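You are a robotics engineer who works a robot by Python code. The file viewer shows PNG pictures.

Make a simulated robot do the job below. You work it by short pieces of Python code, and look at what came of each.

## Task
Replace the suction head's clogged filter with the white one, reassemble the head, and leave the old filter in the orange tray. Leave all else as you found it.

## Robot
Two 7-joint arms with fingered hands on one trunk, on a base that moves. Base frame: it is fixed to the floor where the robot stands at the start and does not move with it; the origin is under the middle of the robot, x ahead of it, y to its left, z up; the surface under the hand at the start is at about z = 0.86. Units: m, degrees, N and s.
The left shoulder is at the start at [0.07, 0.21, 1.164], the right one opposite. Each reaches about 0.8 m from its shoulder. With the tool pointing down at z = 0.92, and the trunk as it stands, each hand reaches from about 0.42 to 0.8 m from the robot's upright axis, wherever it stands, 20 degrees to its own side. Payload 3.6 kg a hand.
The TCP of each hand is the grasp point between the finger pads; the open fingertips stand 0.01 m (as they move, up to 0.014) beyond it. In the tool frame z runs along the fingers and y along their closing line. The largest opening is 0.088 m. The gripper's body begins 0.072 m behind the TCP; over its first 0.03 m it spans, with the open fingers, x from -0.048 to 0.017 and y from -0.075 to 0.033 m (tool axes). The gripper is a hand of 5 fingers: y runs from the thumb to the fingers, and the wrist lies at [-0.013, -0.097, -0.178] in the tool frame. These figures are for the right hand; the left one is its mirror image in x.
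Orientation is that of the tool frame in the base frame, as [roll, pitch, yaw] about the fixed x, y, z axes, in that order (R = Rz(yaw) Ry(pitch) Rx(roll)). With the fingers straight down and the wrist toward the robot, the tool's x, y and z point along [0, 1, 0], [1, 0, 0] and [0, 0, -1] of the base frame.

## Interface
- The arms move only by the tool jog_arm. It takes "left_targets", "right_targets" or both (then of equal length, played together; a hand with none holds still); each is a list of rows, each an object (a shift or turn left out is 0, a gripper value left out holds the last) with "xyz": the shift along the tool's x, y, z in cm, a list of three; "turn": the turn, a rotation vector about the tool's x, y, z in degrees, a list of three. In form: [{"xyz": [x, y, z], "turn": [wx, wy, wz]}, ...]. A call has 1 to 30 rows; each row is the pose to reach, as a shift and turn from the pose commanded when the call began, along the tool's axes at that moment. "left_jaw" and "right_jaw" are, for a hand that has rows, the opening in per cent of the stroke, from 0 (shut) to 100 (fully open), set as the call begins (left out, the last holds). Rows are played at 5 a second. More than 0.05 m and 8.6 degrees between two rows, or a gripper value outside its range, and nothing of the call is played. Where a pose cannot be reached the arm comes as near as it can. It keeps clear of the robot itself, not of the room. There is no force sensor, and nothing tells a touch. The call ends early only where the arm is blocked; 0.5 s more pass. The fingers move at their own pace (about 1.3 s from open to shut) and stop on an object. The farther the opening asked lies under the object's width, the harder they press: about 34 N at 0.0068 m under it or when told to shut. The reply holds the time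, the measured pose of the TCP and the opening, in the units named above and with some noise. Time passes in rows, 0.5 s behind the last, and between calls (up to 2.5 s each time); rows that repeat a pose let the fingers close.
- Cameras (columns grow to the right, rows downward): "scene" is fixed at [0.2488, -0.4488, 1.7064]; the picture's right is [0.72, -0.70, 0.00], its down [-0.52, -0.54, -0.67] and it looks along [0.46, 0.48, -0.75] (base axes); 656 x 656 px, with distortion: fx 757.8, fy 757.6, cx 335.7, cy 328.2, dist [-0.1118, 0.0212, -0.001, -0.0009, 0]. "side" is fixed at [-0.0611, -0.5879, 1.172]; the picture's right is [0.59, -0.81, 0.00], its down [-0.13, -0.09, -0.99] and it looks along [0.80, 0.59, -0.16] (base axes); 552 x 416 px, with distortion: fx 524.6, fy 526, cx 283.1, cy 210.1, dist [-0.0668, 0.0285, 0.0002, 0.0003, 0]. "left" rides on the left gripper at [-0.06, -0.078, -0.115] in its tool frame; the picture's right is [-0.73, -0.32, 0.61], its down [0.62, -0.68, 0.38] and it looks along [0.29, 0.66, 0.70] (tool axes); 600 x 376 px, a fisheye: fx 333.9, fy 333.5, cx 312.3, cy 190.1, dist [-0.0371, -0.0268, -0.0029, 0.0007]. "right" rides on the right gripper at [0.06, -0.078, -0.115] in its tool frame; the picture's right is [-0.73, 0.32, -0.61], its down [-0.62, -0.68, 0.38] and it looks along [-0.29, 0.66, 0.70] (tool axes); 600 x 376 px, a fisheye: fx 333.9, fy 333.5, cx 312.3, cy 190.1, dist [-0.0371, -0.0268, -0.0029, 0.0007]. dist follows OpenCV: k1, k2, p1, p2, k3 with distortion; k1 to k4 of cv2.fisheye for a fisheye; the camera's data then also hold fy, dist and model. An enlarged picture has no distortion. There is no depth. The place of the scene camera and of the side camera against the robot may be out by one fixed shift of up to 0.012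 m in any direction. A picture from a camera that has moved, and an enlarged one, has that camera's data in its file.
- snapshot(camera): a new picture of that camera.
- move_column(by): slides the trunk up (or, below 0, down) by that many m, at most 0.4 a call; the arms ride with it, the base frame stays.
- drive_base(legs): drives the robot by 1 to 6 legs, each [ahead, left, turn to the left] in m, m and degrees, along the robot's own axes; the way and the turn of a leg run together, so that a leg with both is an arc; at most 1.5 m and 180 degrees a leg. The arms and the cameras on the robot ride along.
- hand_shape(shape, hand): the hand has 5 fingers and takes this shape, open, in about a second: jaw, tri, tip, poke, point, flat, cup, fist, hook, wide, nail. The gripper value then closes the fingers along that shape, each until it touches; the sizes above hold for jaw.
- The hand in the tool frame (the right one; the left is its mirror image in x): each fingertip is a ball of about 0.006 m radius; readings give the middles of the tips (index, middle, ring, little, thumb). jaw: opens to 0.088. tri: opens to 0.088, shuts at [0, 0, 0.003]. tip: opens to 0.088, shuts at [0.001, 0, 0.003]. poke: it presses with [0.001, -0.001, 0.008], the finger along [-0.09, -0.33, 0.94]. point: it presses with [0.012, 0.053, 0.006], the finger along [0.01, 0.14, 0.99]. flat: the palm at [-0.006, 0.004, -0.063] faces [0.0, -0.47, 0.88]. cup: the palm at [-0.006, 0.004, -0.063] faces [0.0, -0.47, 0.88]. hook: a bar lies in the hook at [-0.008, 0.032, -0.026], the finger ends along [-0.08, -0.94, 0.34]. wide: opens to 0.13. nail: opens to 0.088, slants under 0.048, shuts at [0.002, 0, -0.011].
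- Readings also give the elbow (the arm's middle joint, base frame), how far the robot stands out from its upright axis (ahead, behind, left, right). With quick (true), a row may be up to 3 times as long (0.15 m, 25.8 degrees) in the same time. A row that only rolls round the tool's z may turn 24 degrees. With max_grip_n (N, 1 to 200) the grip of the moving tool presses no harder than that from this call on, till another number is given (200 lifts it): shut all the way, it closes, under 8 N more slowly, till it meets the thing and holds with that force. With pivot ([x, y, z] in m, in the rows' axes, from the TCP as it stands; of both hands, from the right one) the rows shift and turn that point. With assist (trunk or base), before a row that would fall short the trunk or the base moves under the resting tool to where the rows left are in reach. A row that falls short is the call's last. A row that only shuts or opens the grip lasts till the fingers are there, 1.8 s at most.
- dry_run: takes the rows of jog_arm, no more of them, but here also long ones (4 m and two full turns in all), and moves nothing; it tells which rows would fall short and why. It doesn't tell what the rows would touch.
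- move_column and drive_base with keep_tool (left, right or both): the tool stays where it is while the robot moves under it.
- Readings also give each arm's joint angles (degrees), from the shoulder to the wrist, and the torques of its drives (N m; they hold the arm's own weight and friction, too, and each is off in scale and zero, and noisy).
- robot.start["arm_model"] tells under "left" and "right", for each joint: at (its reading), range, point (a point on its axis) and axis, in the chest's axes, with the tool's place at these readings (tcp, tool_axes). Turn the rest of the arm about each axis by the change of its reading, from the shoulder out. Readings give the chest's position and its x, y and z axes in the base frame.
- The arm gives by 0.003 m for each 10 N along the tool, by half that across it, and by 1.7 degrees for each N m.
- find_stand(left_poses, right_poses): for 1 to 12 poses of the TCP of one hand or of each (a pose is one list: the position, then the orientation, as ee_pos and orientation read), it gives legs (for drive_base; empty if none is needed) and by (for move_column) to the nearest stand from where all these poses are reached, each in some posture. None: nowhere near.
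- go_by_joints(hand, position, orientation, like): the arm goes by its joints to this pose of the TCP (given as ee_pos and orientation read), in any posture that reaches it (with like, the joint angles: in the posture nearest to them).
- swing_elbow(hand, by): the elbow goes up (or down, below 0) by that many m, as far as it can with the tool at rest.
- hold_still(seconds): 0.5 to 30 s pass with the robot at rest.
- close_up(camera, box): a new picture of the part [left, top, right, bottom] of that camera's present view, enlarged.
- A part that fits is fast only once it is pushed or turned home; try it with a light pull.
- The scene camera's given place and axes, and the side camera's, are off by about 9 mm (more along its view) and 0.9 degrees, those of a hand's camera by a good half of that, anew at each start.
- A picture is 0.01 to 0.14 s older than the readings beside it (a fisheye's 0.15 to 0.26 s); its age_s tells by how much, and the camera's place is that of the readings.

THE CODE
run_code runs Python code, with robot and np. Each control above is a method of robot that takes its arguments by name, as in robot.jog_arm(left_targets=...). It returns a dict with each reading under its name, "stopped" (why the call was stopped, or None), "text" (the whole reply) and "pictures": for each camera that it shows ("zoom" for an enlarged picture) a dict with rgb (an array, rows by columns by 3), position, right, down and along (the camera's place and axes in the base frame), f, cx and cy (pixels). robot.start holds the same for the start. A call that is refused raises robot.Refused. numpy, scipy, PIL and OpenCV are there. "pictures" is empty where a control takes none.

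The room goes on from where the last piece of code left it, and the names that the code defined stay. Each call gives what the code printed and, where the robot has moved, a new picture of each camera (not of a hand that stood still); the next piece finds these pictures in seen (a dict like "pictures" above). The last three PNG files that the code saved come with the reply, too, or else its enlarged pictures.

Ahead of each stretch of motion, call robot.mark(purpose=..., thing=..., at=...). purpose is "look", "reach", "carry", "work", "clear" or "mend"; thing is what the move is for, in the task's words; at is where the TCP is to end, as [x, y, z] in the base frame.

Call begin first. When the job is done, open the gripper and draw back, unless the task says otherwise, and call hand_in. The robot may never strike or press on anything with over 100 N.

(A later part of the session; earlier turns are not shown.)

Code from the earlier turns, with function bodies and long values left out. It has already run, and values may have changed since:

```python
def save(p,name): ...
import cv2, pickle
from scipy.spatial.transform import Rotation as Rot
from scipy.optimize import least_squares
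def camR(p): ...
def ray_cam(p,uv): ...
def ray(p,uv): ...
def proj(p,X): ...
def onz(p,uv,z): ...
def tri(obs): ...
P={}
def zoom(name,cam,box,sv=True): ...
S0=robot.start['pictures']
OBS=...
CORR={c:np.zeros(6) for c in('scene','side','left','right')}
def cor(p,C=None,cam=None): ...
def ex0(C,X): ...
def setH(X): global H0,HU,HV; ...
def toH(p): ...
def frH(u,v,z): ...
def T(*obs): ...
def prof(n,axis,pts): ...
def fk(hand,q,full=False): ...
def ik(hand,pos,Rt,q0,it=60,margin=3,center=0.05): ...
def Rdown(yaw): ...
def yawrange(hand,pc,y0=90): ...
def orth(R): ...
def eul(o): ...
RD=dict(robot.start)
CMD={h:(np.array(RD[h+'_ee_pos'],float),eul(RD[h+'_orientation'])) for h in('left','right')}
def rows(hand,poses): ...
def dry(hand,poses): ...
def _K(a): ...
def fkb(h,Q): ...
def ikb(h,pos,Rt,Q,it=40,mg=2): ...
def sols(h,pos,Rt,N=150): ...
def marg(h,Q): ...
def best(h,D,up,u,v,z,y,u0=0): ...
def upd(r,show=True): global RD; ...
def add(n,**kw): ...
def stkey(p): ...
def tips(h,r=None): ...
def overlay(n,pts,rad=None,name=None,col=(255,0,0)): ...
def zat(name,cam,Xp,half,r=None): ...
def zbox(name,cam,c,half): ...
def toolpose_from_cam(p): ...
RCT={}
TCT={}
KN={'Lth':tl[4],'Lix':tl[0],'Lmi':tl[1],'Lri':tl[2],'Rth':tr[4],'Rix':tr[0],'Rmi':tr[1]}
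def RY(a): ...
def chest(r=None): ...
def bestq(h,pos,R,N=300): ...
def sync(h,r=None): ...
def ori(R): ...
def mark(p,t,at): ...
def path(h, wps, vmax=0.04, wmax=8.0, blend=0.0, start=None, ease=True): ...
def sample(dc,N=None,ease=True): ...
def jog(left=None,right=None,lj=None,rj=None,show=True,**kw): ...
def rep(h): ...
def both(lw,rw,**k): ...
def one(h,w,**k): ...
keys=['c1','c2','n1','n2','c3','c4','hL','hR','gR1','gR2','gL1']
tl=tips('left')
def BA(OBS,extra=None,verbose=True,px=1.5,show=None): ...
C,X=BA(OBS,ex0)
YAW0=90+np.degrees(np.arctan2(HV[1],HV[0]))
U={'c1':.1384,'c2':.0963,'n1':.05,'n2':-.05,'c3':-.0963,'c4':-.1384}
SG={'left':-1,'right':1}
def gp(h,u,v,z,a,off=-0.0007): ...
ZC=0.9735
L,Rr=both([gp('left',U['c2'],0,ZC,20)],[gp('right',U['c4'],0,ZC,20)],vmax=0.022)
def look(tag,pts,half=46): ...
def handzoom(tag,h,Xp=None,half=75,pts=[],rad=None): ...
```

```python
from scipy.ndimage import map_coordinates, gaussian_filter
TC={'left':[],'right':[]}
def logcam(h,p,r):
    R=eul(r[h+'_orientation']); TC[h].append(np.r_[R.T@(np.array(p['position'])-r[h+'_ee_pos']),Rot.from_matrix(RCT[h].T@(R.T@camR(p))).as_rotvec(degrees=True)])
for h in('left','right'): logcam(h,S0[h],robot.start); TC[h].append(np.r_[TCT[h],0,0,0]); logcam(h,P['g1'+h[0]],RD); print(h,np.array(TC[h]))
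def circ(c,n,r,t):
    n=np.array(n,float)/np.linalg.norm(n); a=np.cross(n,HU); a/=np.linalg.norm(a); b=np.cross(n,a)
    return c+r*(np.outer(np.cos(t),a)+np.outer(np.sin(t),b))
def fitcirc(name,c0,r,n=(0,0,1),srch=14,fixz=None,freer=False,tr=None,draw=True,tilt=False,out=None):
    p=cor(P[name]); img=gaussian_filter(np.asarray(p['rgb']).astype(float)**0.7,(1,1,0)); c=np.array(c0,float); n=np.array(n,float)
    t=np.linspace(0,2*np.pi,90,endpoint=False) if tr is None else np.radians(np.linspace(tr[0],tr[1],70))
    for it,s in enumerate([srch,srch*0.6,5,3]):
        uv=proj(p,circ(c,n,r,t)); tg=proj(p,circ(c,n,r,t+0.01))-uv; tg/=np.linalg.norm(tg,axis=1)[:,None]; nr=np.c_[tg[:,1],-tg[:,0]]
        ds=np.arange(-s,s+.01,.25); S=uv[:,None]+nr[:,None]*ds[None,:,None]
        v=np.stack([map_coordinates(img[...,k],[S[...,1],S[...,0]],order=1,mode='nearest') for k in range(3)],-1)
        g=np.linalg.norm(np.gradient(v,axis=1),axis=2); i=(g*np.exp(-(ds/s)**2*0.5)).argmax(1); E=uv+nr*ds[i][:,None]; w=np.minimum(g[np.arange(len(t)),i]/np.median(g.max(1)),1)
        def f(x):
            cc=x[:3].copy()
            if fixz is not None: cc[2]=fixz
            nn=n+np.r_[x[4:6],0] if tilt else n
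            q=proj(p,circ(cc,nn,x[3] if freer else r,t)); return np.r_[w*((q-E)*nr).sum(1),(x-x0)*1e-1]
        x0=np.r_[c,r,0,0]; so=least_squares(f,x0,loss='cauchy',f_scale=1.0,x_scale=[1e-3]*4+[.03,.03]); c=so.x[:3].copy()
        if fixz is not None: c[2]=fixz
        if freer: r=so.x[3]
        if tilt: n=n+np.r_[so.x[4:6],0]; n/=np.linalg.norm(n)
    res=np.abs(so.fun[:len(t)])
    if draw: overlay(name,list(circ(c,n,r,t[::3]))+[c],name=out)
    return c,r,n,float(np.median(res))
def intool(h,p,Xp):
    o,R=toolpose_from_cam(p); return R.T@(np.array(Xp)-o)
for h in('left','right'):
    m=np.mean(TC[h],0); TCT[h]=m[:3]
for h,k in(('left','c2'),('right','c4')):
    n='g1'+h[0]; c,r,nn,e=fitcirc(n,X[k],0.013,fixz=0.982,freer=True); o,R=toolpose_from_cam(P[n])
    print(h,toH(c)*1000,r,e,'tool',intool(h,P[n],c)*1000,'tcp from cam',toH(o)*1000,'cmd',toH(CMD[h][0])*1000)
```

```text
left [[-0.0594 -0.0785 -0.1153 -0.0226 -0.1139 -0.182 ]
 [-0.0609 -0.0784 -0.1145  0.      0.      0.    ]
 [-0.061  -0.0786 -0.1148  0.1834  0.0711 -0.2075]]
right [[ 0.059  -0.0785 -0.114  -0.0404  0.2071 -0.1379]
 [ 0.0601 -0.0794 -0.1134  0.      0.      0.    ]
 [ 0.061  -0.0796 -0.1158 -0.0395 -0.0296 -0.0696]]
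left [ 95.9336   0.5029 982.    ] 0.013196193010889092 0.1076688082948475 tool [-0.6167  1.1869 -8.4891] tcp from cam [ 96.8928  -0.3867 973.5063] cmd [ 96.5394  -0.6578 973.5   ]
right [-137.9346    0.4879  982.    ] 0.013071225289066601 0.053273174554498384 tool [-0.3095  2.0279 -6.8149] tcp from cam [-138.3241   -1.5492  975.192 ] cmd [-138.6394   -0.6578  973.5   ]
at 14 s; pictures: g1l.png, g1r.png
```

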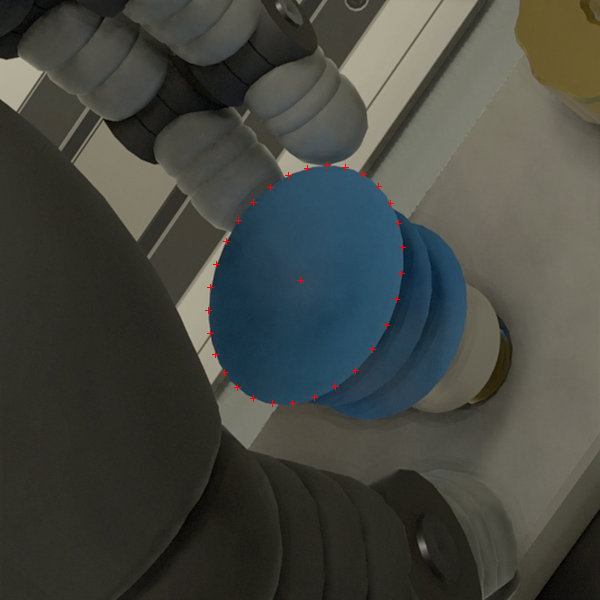

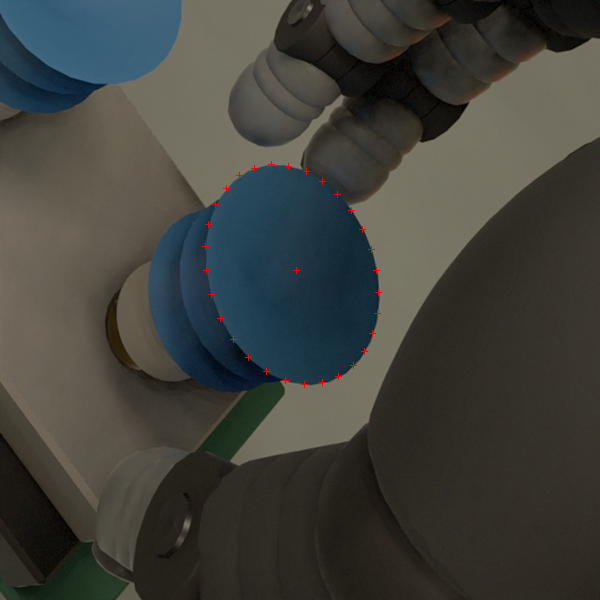

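```python
TCT={'left':np.array([-0.0602,-0.0785,-0.1147]),'right':np.array([0.0602,-0.0785,-0.1147])}
for h in('left','right'): RCT[h]=RCT[h]@Rot.from_rotvec(np.mean(TC[h],0)[3:],degrees=True).as_matrix()
print(RCT['left'].T,RCT['right'].T)
FT={'l1th':('Lth',[0.0005,-0.0506,0.0011]),}
def setk(n,k,tp):
    o,R=toolpose_from_cam(P[n]); KN[k]=o+R@np.array(tp)
# split the hand-camera sightings from those of the fixed cameras
for k in('Lth','Lix'):
    OBS[k+'f']=[o for o in OBS[k] if o[0] in('s1t','d1t')]; KN[k+'f']=KN[k].copy(); OBS[k]=[o for o in OBS[k] if o[0] not in('s1t','d1t')]
setk('l1th','Lth',[0.0005,-0.0506,0.0011]); setk('l1ix','Lix',[-0.0054,0.0491,0.0019]); setk('l1ix','Lmi',[0.0087,0.0498,0.0028]); setk('l1ix','Lri',[0.0229,0.0502,0.0004])
setk('r1ix','Rix',[0.007,0.0493,0.0021]); setk('r1ix','Rmi',[-0.007,0.0506,0.0031]); setk('r1th','Rth',[0,-0.0497,0.0006])
setk('l2th','Lth3',[-0.0002,-0.0271,0.0016]); setk('l2ix','Lix3',[-0.0065,0.0265,0.003]); setk('l2ix','Lmi3',[0.0071,0.0276,0.0032])
for h,k in(('left','c2'),('right','c4')):
    n='g1'+h[0]; c,r,nn,e=fitcirc(n,X[k],0.013,draw=False); add(n,**{k:tuple(proj(cor(P[n]),c)[0])})
ft=RD['right_fingertips']; print(ft,RD['left_fingertips'])
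setk('g1r','Rix4',ft[0]); add('g1r',Rix4=(270,104)); setk('g1r','Rmi4',ft[1]); add('g1r',Rmi4=(345,163))
ft=RD['left_fingertips']; setk('g1l','Lix4',ft[0]); add('g1l',Lix4=(324,121))
C,X=BA(OBS,ex0,show=['c1','c2','n1','n2','c3','c4','rCb']+list(KN)); CORR.update(C)
for h,k in(('left','c2'),('right','c4')):
    n='g1'+h[0]; c,r,nn,e=fitcirc(n,X[k],0.013,draw=False); o,R=toolpose_from_cam(P[n])
    print(h,toH(c)*1000,r,e,'tool',intool(h,P[n],c)*1000,'tcp from cam',toH(o)*1000,'cmd',toH(CMD[h][0])*1000)
```

```text
[[-0.7265 -0.3221  0.607 ]
 [ 0.6228 -0.6819  0.3836]
 [ 0.2904  0.6567  0.696 ]] [[-0.726   0.3218 -0.6078]
 [-0.6235 -0.681   0.3842]
 [-0.2902  0.6578  0.695 ]]
[[0.0074, 0.0273, 0.0039], [-0.0072, 0.0274, 0.0025], [-0.0216, -0.006, -0.0464], [-0.031, -0.0053, -0.0522], [0.0, -0.0276, 0.0023]] [[-0.0065, 0.0265, 0.003], [0.0071, 0.0276, 0.0032], [0.0211, -0.0066, -0.0465], [0.0307, -0.007, -0.0522], [-0.0002, -0.0271, 0.0016]]
cost 62.840237599349884 207
scene [  1.7 -12.4   4.1] [-0.41 -0.65 -0.68] +- [2.2 2.3 1.5]
side [ 0.8 -1.5  6.9] [ 0.43 -0.33  0.59] +- [2.4 2.3 1.8]
left [-1.7  5.5 10.7] [-0.38  0.44  0.21] +- [0.5 0.5 0.9]
right [ 0.2 -6.2  2.6] [-0.15  0.11  0.16] +- [0.6 0.6 0.9]
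left [0.3546 0.0449 1.1948] [0.3 0.3 1.8] [-0.02 -0.01  0.03]
left [ 0.5246 -0.0938  1.3239] [-0.1 -0.   0.1] [ 0.   -0.02 -0.01]
left [ 0.6375 -0.0855  1.0883] [ 0.1  0.4 -0.1] [-0.01  0.   -0.  ]
left [ 0.6381 -0.0867  1.1493] [-1.1 -0.2 -0.7] [-0.01 -0.    0.01]
right [ 0.3429 -0.3229  1.2409] [-1.1 -0.3 -0.3] [-0.01 -0.02  0.03]
right [ 0.4077 -0.4429  1.3711] [ 0.1 -0.2 -0.1] [0.01 0.01 0.01]
right [ 0.5879 -0.2549  1.09  ] [ 0.3  0.2 -0.1] [-0.01  0.01 -0.  ]
right [ 0.5909 -0.2556  1.1694] [0.1 0.2 0.1] [-0.02  0.01  0.  ]
big s1t [('Lthf', 5.2)]
big d1t [('Lthf', 3.3)]
c1 [ 0.748  -0.0438  0.9818] [138.   -0.3 981.8] [0.8 0.5 0.7]
c2 [ 0.7361 -0.0844  0.9819] [ 95.7  -0.6 981.9] [0.7 0.4 0.7]
n1 [ 0.7237 -0.1287  0.966 ] [ 49.7  -0.3 966. ] [0.7 0.4 0.7]
n2 [ 0.6961 -0.2246  0.966 ] [-50.1  -0.4 966. ] [0.7 0.4 0.7]
c3 [ 0.683  -0.2691  0.9818] [-96.4  -0.7 981.8] [0.6 0.4 0.7]
c4 [ 0.6713 -0.3093  0.9818] [-138.3   -0.8  981.8] [0.6 0.4 0.7]
rCb [0.5552 0.0605 0.8596] [ 185.1 -214.5  859.6] [1.  0.9 1.2]
Lth [-0.6 -0.1 -0.2]
Lix [0.1 0.  0.2]
Lmi [-0.1  0.5 -0. ]
Lri [0.3 0.2 0.5]
Rix [ 0.4 -0.1  0.4]
Rmi [-0.5 -0.6  0. ]
Rth [-0.1  0.3 -0.2]
Rth2 [-0.  -0.  -0.2]
Rix2 [-0.   0.1  0. ]
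Rmi2 [ 0.  -0.1 -0.1]
Lth2 [-0.   0.  -0.2]
Lix2 [-0.   0.1  0. ]
Lth3 [-0.2  0.3 -0.1]
Lix3 [ 0.3 -0.6  0.4]
Lmi3 [0.4 0.4 0.4]
Lthf [-0.2 -0.4 -0.7]
Lixf [-0.1  0.1 -0.2]
Rix4 [ 0.1 -0.4  0.2]
Rmi4 [-0.1 -0.  -0.1]
Lix4 [-0.1 -0.  -0.1]
left [ 95.1973  -1.1439 983.0087] 0.013 0.12410273854057746 tool [-1.7133 -0.0091 -9.3736] tcp from cam [ 96.7912  -0.5383 973.6335] cmd [ 96.5394  -0.6578 973.5   ]
right [-137.9092   -0.9276  981.7401] 0.013 0.01079066120914609 tool [ 0.1722  1.3558 -6.9364] tcp from cam [-138.5111   -2.1727  974.807 ] cmd [-138.6394   -0.6578  973.5   ]
at 14 s; pictures: none, as the robot has not moved
```

```python
setH(X); YAW0=90+np.degrees(np.arctan2(HV[1],HV[0]))
def up(h,dz,n=1,d=None):
    p,R=CMD[h]; d=np.array([0,0,dz]) if d is None else np.array(d); return [(p+d*(i+1)/n,R) for i in range(n)]
mark('work','suction cups',CMD['right'][0]+[0,0,0.006])
jog(left=up('left',0),right=up('right',0),lj=0,rj=0,max_grip_n=25)
def cuptool(h,tag,c0=(0,0.0007,-0.0085),tilt=False):
    o,R=CMD[h]; c=o+R@np.array(c0); zat(tag,h,c,75)
    c,r,nn,e=fitcirc(tag,c,0.013,n=-R[:,2],srch=25,tilt=tilt); ct=intool(h,P[tag],c)
    print(h,'cup H',(toH(c)*1000).round(1),'tool',(ct*1000).round(1),'n',np.degrees([nn@HU,nn@HV]).round(1),'res',round(e,2)); return ct
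cuptool('left','g2l'); cuptool('right','g2r'); print(RD['left_fingertips'],RD['right_fingertips'])
jog(left=up('left',0.006,3),right=up('right',0.006,3))
cuptool('left','g3l'); cuptool('right','g3r')
zoom('g3d','side',[280,210,470,353],sv=False); overlay('g3d',[X[k] for k in keys])
```

```text
TEXT: ["left joints allow a turn about the tool's z of: [20.0, -120.0]", "right joints allow a turn about the tool's z of: [120.0, -20.0]"]
left H [ 98.3   0.1 973.6] err [1.6 0.4 0.1] rot [-0.   0.  -0.1] w 0.0154 q [96.7, 36.0, -125.4, 102.2, 45.3, -38.5, 75.3] tq [13.36, -0.14, 5.82, -1.48, -0.49, 0.21, 0.1]
right H [-139.1    0.3  973.4] err [-0.7  0.2 -0.1] rot [ 0.2  0.1 -0.3] w 0.0123 q [87.3, 40.7, -112.2, 101.5, 46.8, -43.7, 63.7] tq [18.53, 0.61, 6.21, 0.58, -0.34, 0.14, 0.01]
left cup H [ 95.3   0.4 983. ] tool [-1.5  1.3 -9.4] n [ 0. -0.] res 0.15
right cup H [-138.4   -0.2  982. ] tool [-0.1  0.9 -7.6] n [-0. -0.] res 0.18
[[-0.0066, 0.0146, 0.0033], [0.0081, 0.0119, 0.0024], [0.0212, -0.0061, -0.0527], [0.0302, -0.007, -0.0579], [-0.0005, -0.0147, 0.002]] [[0.0086, 0.0124, 0.0042], [-0.0081, 0.0117, 0.0033], [-0.0217, -0.0062, -0.0531], [-0.0312, -0.0056, -0.0582], [0.0009, -0.0159, 0.0018]]
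TEXT: ["left joints allow a turn about the tool's z of: [20.0, -110.0]", "right joints allow a turn about the tool's z of: [120.0, -20.0]"]
left H [ 97.2  -0.1 979.7] err [0.5 0.2 0.2] rot [ 0.1 -0.1 -0.1] w 0.0128 q [97.5, 36.1, -125.3, 102.6, 46.4, -38.9, 74.7] tq [11.8, -1.1, 5.4, -1.55, -0.43, 0.26, 0.11]
right H [-138.8    1.3  980.2] err [-0.4  1.3  0.7] rot [ 0.2  0.1 -0.2] w 0.0112 q [88.1, 40.9, -112.1, 101.8, 47.9, -44.0, 63.0] tq [17.96, 0.49, 5.54, 0.68, -0.33, 0.09, -0.02]
left cup H [ 96.    0.3 988.1] tool [ 0.5  0.9 -7.6] n [ 0. -0.] res 0.73
right cup H [-138.5    3.1  988.5] tool [-1.2  2.1 -6.9] n [-0. -0.] res 0.24
at 18 s; pictures: scene, right, left, side, g3l.png, g3r.png, g3d.png
```

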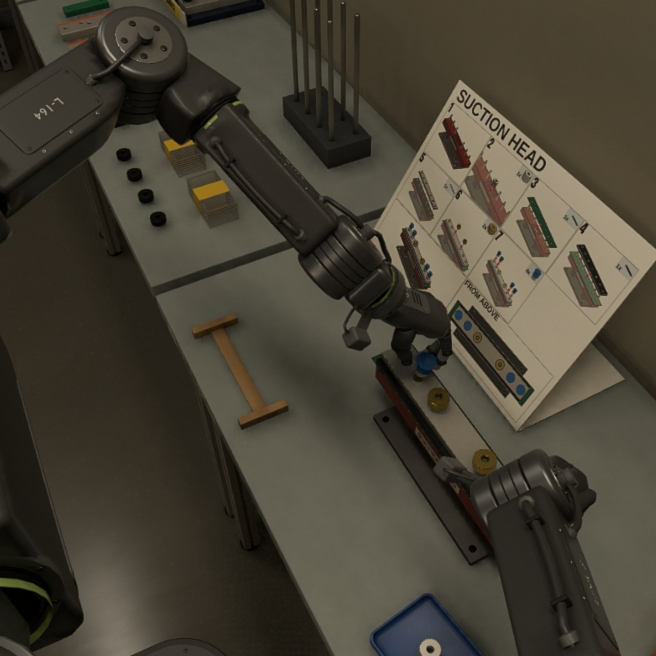

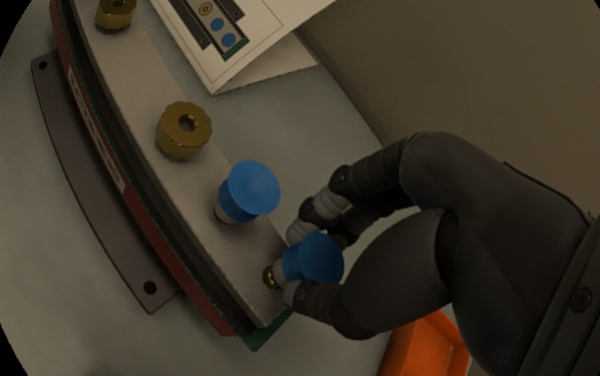

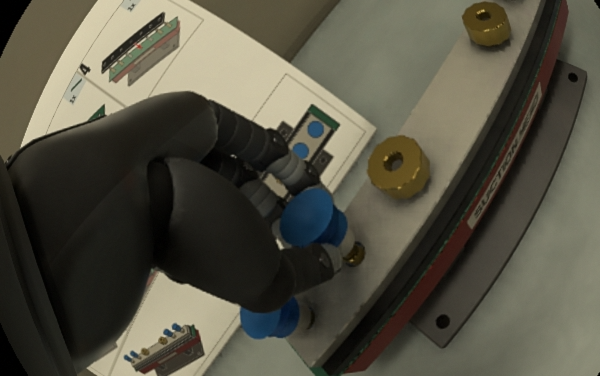

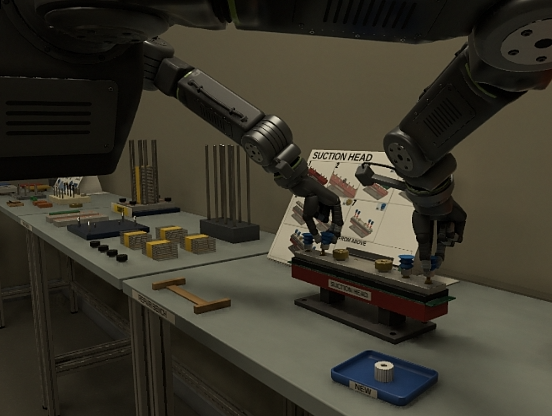

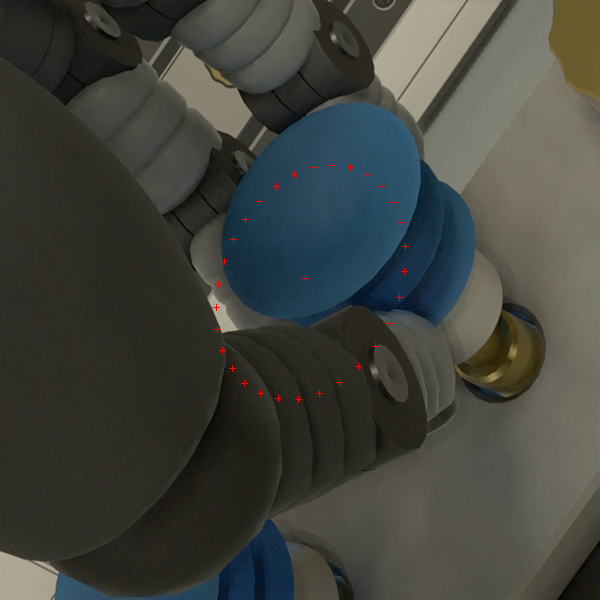

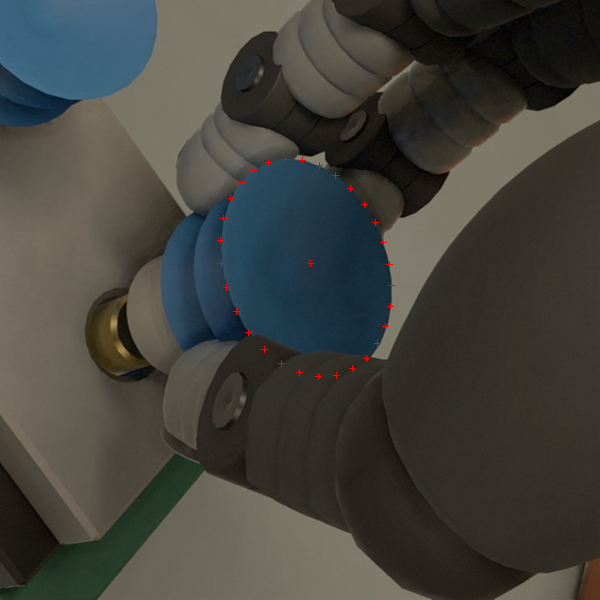

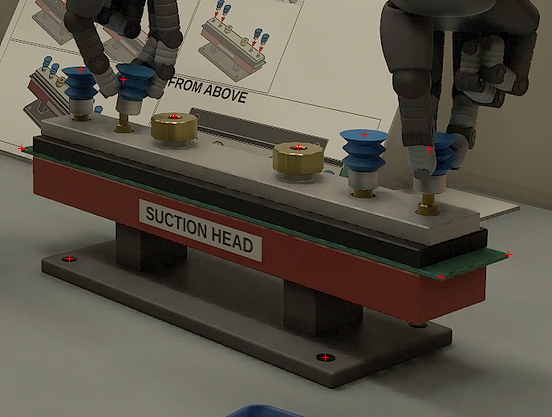

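```python
def bluefit(name,c0,n0,r=0.013):
    best=None
    for du,dv in[(0,0),(0,.003),(0,.006),(.003,.003),(-.003,.003),(0,-.003),(.003,0),(-.003,0)]:
        n=n0+ (du*HU+dv*HV)/0.012
        c,_,nn,e=fitcirc(name,c0+du*HU+dv*HV,r,n=n/np.linalg.norm(n),srch=20,tilt=True,draw=False)
        if best is None or e<best[2]: best=(c,nn,e)
    c,_,nn,e=fitcirc(name,best[0],r,n=best[1],srch=6,tilt=True); return c,nn,e
for h in('left','right'):
    o,R=CMD[h]; n='g3'+h[0]; c,nn,e=bluefit(n,o+[0,0,0.0085],np.array([0,0,1.]))
    print(h,(toH(c)*1000).round(1),'tool',(intool(h,P[n],c)*1000).round(1),'tilt u,v',np.degrees(np.arcsin([nn@HU,nn@HV])).round(1),e)
print(RD['left_fingertips'],RD['right_fingertips'])
zat('g3e','side',X['c2'],30); overlay('g3e',[])
```

```text
left [ 89.8  -4.5 997.1] tool [ -7.   -1.6 -16.7] tilt u,v [-13.   14.5] 0.34274572633532424
right [-138.2    2.2  989.5] tool [-0.7  1.4 -7.9] tilt u,v [-0.4  1. ] 0.07585290582588711
[[-0.004, 0.0192, 0.0048], [0.0095, 0.0029, 0.0006], [0.0214, -0.0042, -0.0548], [0.0311, -0.0033, -0.0592], [-0.0051, -0.0091, 0.0011]] [[0.007, 0.0115, 0.0039], [-0.0084, 0.0134, 0.003], [-0.0212, -0.0043, -0.0551], [-0.0311, -0.0052, -0.0588], [-0.0008, -0.0153, 0.0013]]
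at 18 s; pictures: g3l.png, g3r.png, g3e.png
```

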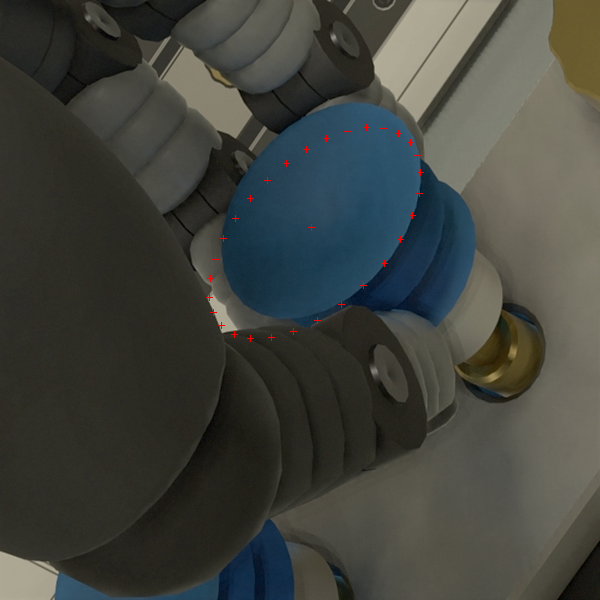

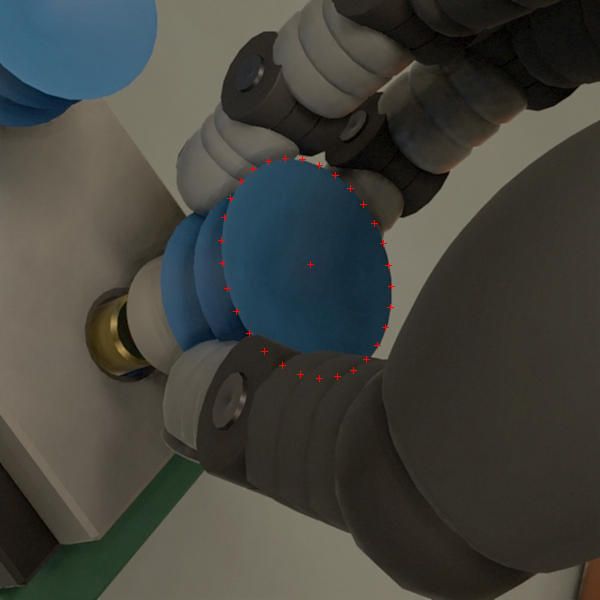

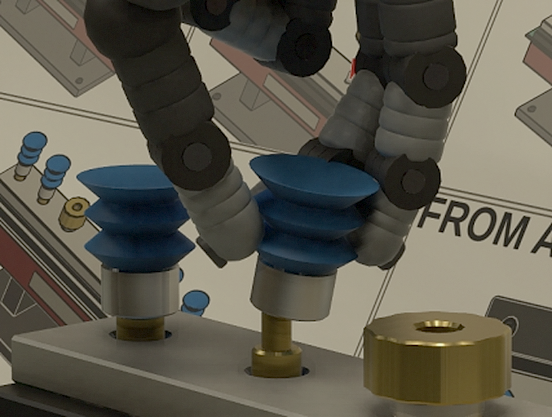

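```python
mark('work','suction cups',CMD['right'][0])
jog(left=up('left',0),right=up('right',0),lj=0,rj=0,max_grip_n=8)
print(RD['left_fingertips'],RD['right_fingertips'])
zat('g4e','side',X['c2'],30); overlay('g4e',[]); handzoom('g4l','left')
```

```text
TEXT: ["left joints allow a turn about the tool's z of: [20.0, -110.0]", "right joints allow a turn about the tool's z of: [120.0, -20.0]"]
left H [ 96.9   0.2 979.6] err [0.1 0.5 0.1] rot [ 0.1 -0.1 -0.1] w 0.0159 q [97.5, 36.1, -125.3, 102.6, 46.3, -38.8, 74.7] tq [11.66, -0.04, 4.69, -1.14, -0.26, -0.01, 0.05]
right H [-139.3    1.3  980.2] err [-0.8  1.3  0.7] rot [ 0.2  0.1 -0.2] w 0.0133 q [88.1, 40.9, -112.1, 101.9, 47.9, -44.1, 63.0] tq [17.0, 0.32, 5.46, 0.65, -0.33, 0.11, 0.0]
[[-0.0084, 0.0178, 0.0041], [0.0077, 0.0076, 0.0009], [0.0214, -0.0042, -0.0548], [0.0311, -0.0033, -0.0592], [0.0015, -0.011, 0.0009]] [[0.0084, 0.0121, 0.0046], [-0.0069, 0.0131, 0.0032], [-0.0212, -0.0043, -0.0551], [-0.0311, -0.0052, -0.0588], [0.0009, -0.016, 0.0029]]
at 19 s; pictures: scene, side, g4e.png, g4l.png
```

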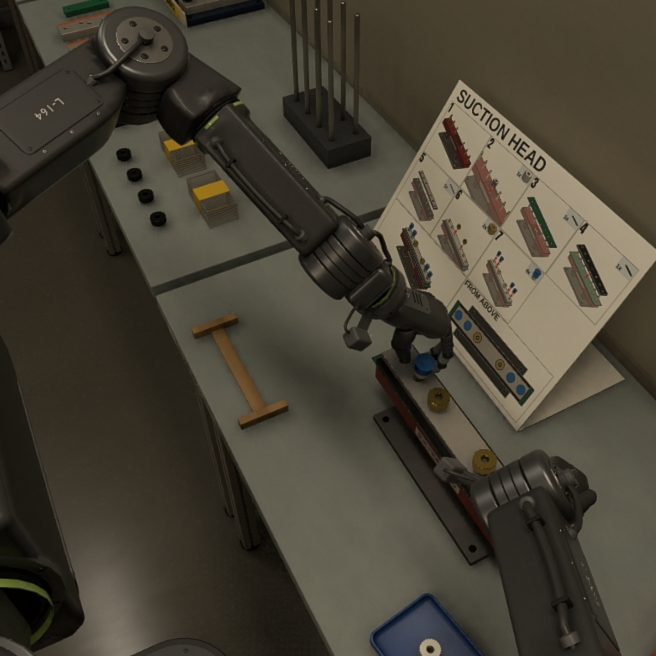

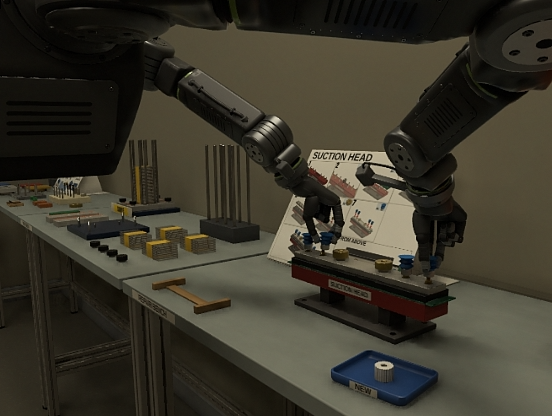

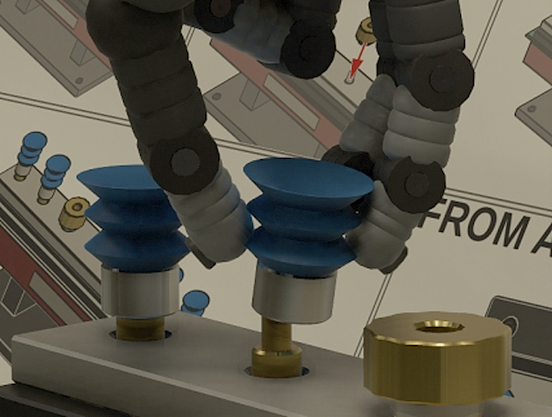

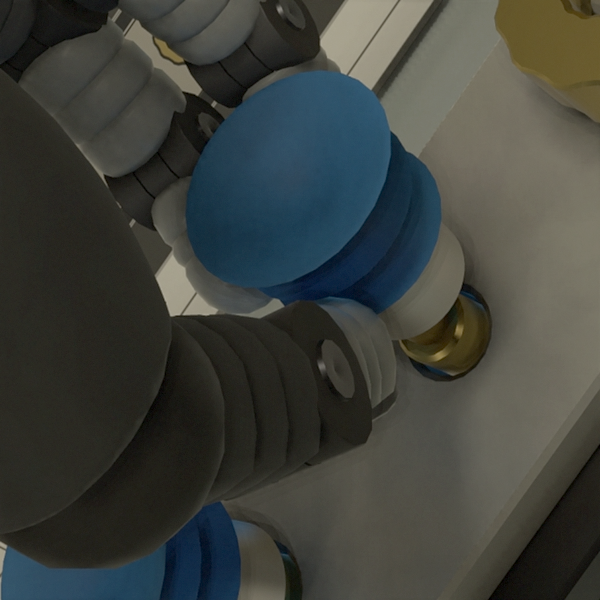

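```python
p,R=CMD['left']; tgt=p+np.array([0,0,-0.004])+R@np.array([-0.0013,0,0])
mark('mend','suction cup',tgt)
jog(left=[(p+(tgt-p)*s,R) for s in(0.5,1)],lj=38)
print(RD['left_fingertips'])
def maskfit(name,c0,n0=(0,0,1),r=0.013,tilt=True):
    # coarse search, then edge fit
    p=cor(P[name]); img=gaussian_filter(np.asarray(p['rgb']).astype(float)**0.7,(1.5,1.5,0))
    gx=np.gradient(img,axis=1); gy=np.gradient(img,axis=0); G=np.minimum(np.sqrt((gx**2+gy**2).sum(2)),0.6); G=gaussian_filter(G,2.0)
    t=np.linspace(0,2*np.pi,48,endpoint=False); out=[]; Rc=camR(p); o=np.array(p['position'])
    tl=[(0,0)]+([(a,b) for a in(-.18,0,.18) for b in(-.18,0,.18) if (a or b)] if tilt else [])
    g=np.arange(-0.008,0.0081,0.0008); D=np.array([a*HU+b*HV+np.array([0,0,z]) for a in g for b in g for z in(-.003,0,.003)])
    for a,b in tl:
        n=np.array(n0)+a*HU+b*HV; n=n/np.linalg.norm(n); pts=circ(np.array(c0),n,r,t)[None]+D[:,None]; Xc=(pts-o)@Rc
        u=Xc[...,0]/Xc[...,2]*p['f']+p['cx']; v=Xc[...,1]/Xc[...,2]*p['f']+p['cy']
        s=map_coordinates(G,[v,u],order=1).mean(1)
        for i in s.argsort()[-2:]: out.append((s[i],c0+D[i],n))
    out.sort(key=lambda a:-a[0]); res=[]
    for s,c,n in out[:5]:
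        c,_,nn,e=fitcirc(name,c,r,n=n,srch=8,tilt=tilt,draw=False)
        q=proj(p,circ(c,nn,r,t)); res.append((map_coordinates(G,[q[:,1],q[:,0]],order=1).mean(),c,nn,e))
    s,c,nn,e=max(res,key=lambda a:a[0]); overlay(name,list(circ(c,nn,r,t[::2]))+[c]); return c,nn,e
def cup(h,tag,c0=None,tilt=True,r=0.013):
    o,R=CMD[h]; c0=o+R@np.array([0,0.0007,-0.0085]) if c0 is None else np.array(c0); zat(tag,h,c0,75)
    c,nn,e=maskfit(tag,c0,r=r,tilt=tilt); ct=intool(h,P[tag],c)
    print(h,'top H',(toH(c)*1000).round(1),'tool',(ct*1000).round(1),'tilt u,v',np.degrees(np.arcsin([nn@HU,nn@HV])).round(1),'res',round(e,2)); return c,nn,ct
c,nn,ct=cup('left','g5l'); zat('g5e','side',X['c2'],30); overlay('g5e',[])
```

```text
TEXT: ["left joints allow a turn about the tool's z of: [20.0, -110.0]"]
left H [ 95.   -2.4 975. ] err [-0.6 -1.7 -0.5] rot [ 0.1 -0.1 -0.1] w 0.0285 q [96.8, 35.9, -125.1, 102.4, 45.5, -39.0, 75.3] tq [12.16, -0.12, 5.53, -1.41, -0.4, 0.16, 0.09]
[[-0.0073, 0.0247, 0.0036], [0.0071, 0.0201, 0.003], [0.021, -0.005, -0.0516], [0.0307, -0.0066, -0.0573], [-0.0002, -0.0214, 0.0033]]
left top H [ 85.9   6.7 987.7] tool [ -6.5  10.5 -12.1] tilt u,v [1.5 9.3] res 0.53
at 21 s; pictures: scene, left, side, g5l.png, g5e.png
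```

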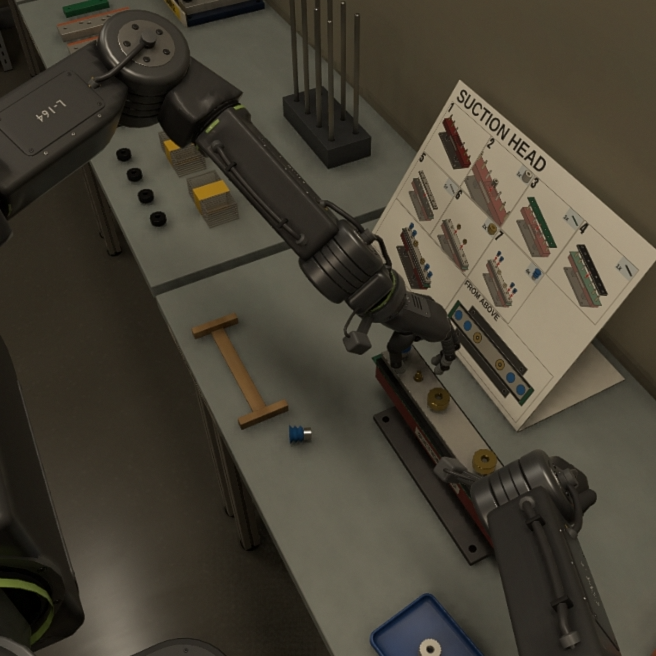

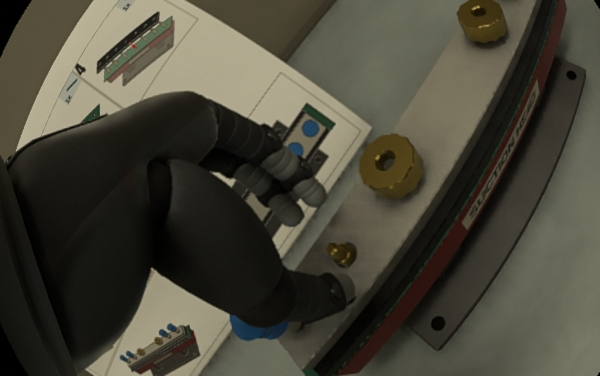

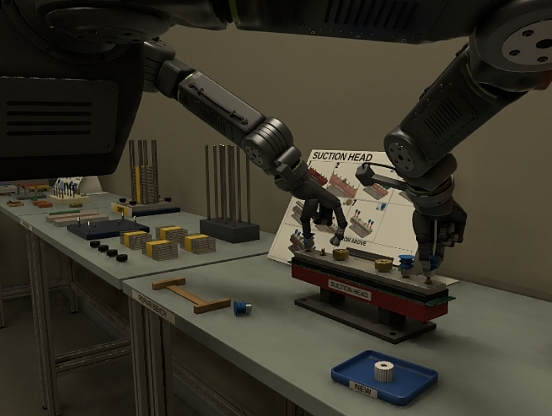

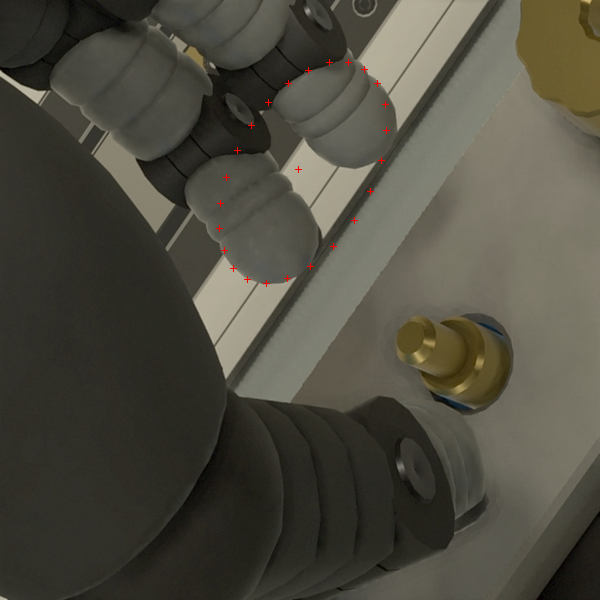

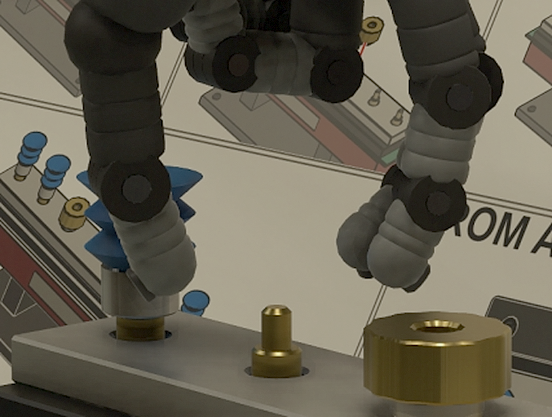

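```python
zoom('f1s','scene',[245,380,355,490],sv=False); overlay('f1s',[])
SPOT={'c4':(-0.09,-0.105),'c3':(-0.045,-0.105)}
pR,RR=CMD['right']; g=gp('right',*SPOT['c4'],0.886,20)
Rr=path('right',[(pR+[0,0,0.03],RR),(g[0]+[0,0,0.115],RR),g],vmax=0.03,blend=[0.018,0.05])
pL,RL=CMD['left']; gl=gp('left',U['c1']-0.001,0,0.988,20)
L=path('left',[(pL+[0,0,0.025],RL),(gl[0]+[0,0,0.012],RL),gl],vmax=0.02,blend=0.012)
Rr=sample(Rr); L=sample(L)
print(len(Rr),len(L),dry('right',Rr)['text'][:100])
mark('carry','suction cup',g[0])
jog(left=L,right=Rr,lj=48)
print(RD['right_fingertips'])
c,nn,ct=cup('right','h1r'); cl,nl,ctl=cup('left','h1l',frH(U['c1'],0,0.982),tilt=False)
```

```text
9 5 every row is in reach
right fingertips at the last pose, as now bent (base frame): [[0.594, -0.226, 
TEXT: ["left joints allow a turn about the tool's z of: [20.0, -120.0]", "right joints allow a turn about the tool's z of: [110.0, -50.0]"]
left H [137.3  -2.1 989.2] err [-0.3 -1.5  1.2] rot [-0. -0. -0.] w 0.0416 q [98.0, 43.3, -124.6, 104.2, 48.9, -37.2, 67.2] tq [12.0, -0.92, 5.65, -1.17, -0.37, 0.2, 0.1]
right H [ -87.5 -106.7  886.7] err [ 2.8 -1.1  0.7] rot [ 0.2  0.1 -0.1] w 0.0126 q [72.8, 36.5, -115.0, 112.4, 19.4, -55.1, 87.2] tq [14.72, 1.05, 4.85, 1.82, -0.4, -0.02, 0.02]
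[[0.0071, 0.0106, 0.0039], [-0.0066, 0.0118, 0.0029], [-0.0218, -0.0032, -0.0555], [-0.0311, -0.0052, -0.0588], [0.0013, -0.0142, 0.0022]]
right top H [ -89. -105.  895.] tool [-0.1  1.  -8.2] tilt u,v [1.2 1.1] res 0.13
left top H [136.7   0.1 981.9] tool [0.6 0.9 4.5] tilt u,v [0. 0.] res 0.09
at 24 s; pictures: scene, right, left, side, f1s.png, h1r.png, h1l.png
```

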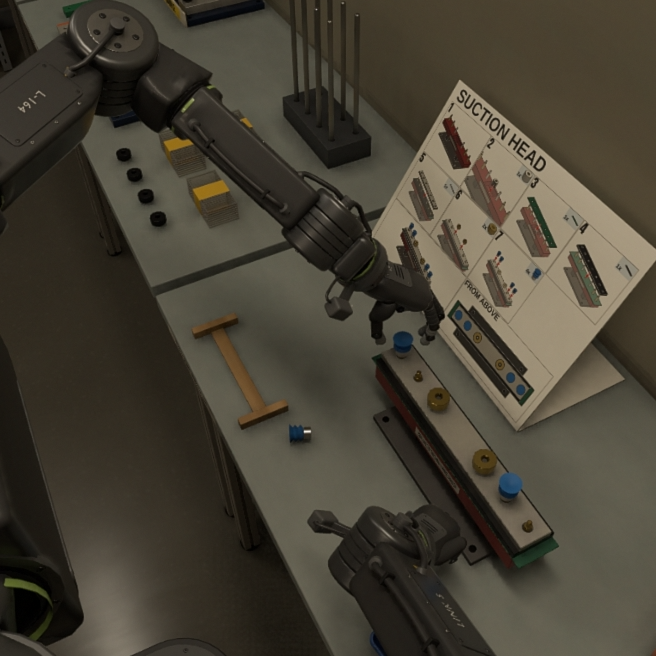

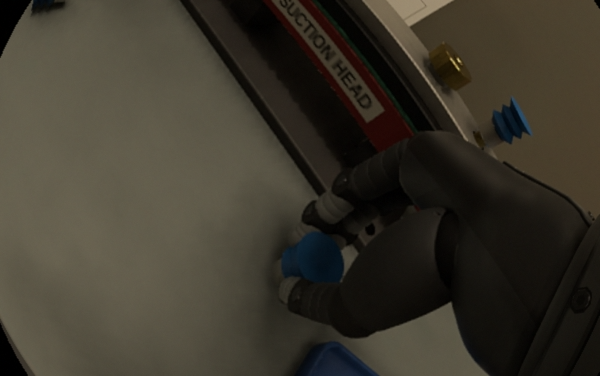

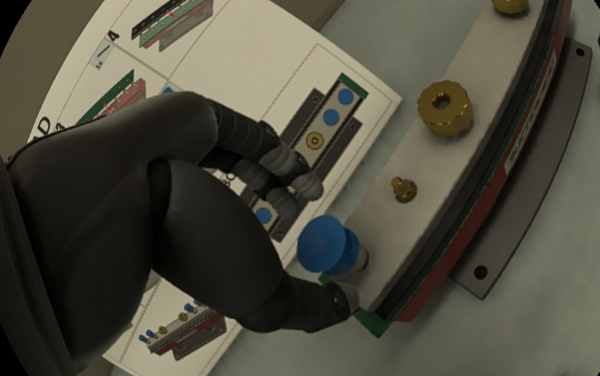

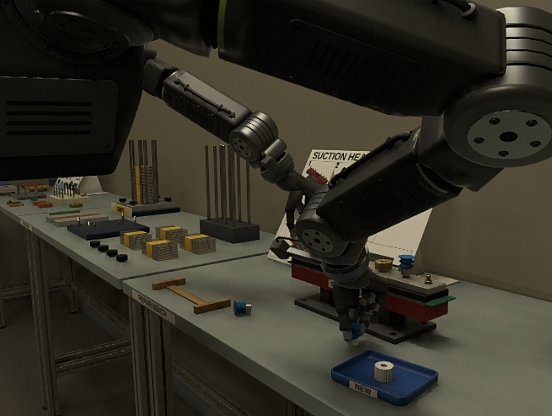

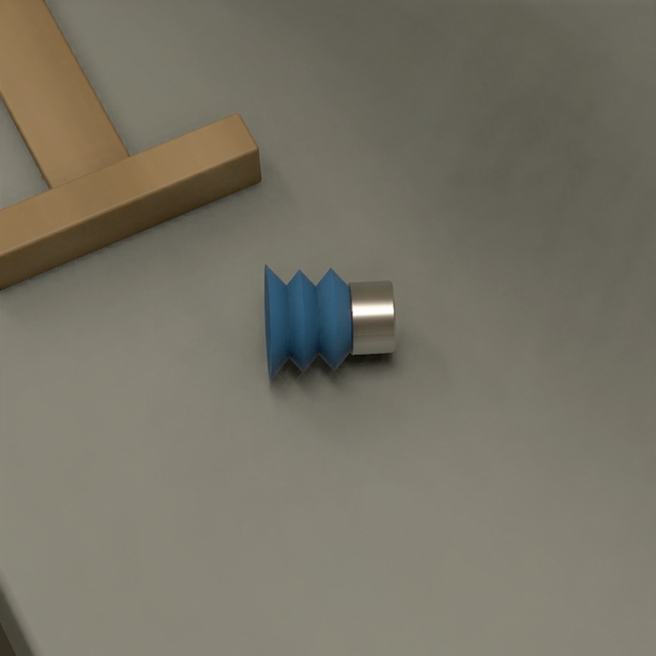

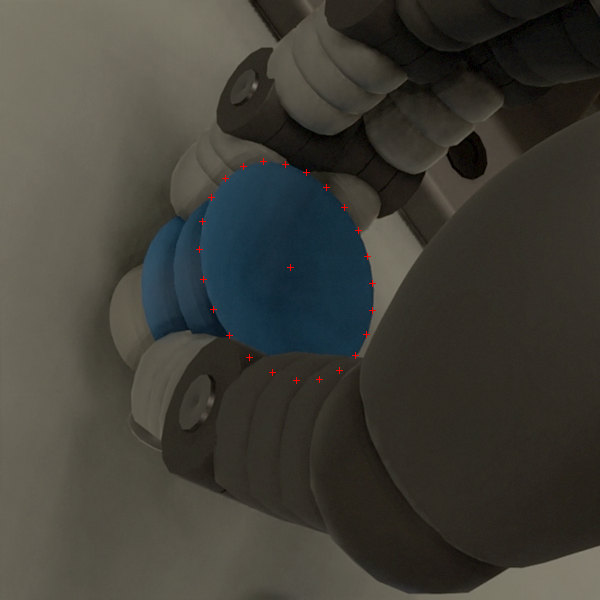

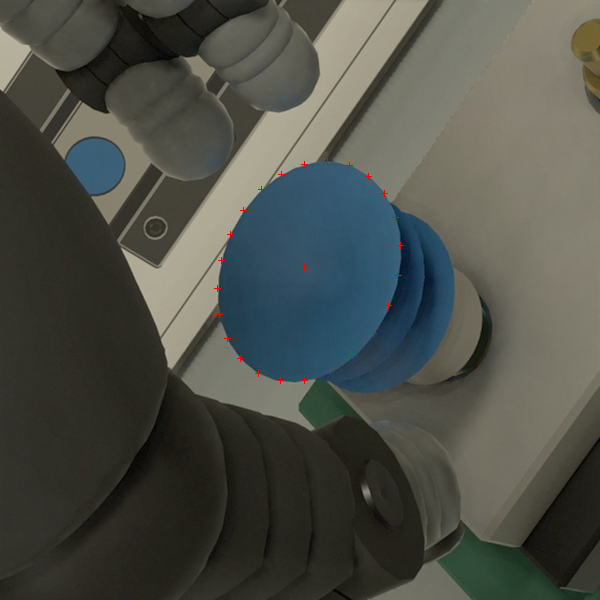

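```python
def shift(h,d,n=2):
    p,R=CMD[h]; w={1:[1],2:[.65,1],3:[.4,.8,1],4:[.3,.62,.87,1]}.get(n) or list(np.linspace(0,1,n+1)[1:])
    return [(p+np.array(d)*s,R) for s in w]
def toolcorr(h,ct,want=(0,0.001,-0.0083)): return CMD[h][1]@(np.array(ct)-want)
mark('carry','suction cup',CMD['right'][0]-[0,0,0.007])
jog(left=shift('left',toolcorr('left',ctl),3),right=shift('right',[0,0,-0.007],3))
c,nn,ct=cup('right','h2r'); cl,nl,ctl=cup('left','h2l',frH(U['c1'],0,0.982),tilt=False)
zat('h2d','side',c-[0,0,0.015],30); overlay('h2d',[])
```

```text
TEXT: ["left joints allow a turn about the tool's z of: [20.0, -120.0]", "right joints allow a turn about the tool's z of: [110.0, -50.0]"]
left H [138.4  -2.  975.3] err [ 0.1 -1.5  0.1] rot [ 0.1 -0.1 -0. ] w 0.0416 q [96.2, 43.0, -124.3, 103.2, 47.1, -36.7, 67.9] tq [11.7, -0.93, 5.75, -1.42, -0.42, 0.23, 0.13]
right H [ -89.6 -105.6  880.1] err [0.7 0.  1.1] rot [ 0.2  0.1 -0.1] w 0.0126 q [72.9, 36.0, -116.3, 111.5, 18.5, -54.2, 88.4] tq [15.7, 0.26, 4.55, 1.72, -0.44, 0.07, 0.04]
right top H [ -89.3 -105.1  889.2] tool [-0.1  1.  -8.1] tilt u,v [1.4 1.1] res 0.05
left top H [136.9  -0.5 981.7] tool [-0.   0.7 -6.3] tilt u,v [0. 0.] res 0.07
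at 25 s; pictures: scene, right, left, side, h2r.png, h2l.png, h2d.png
```

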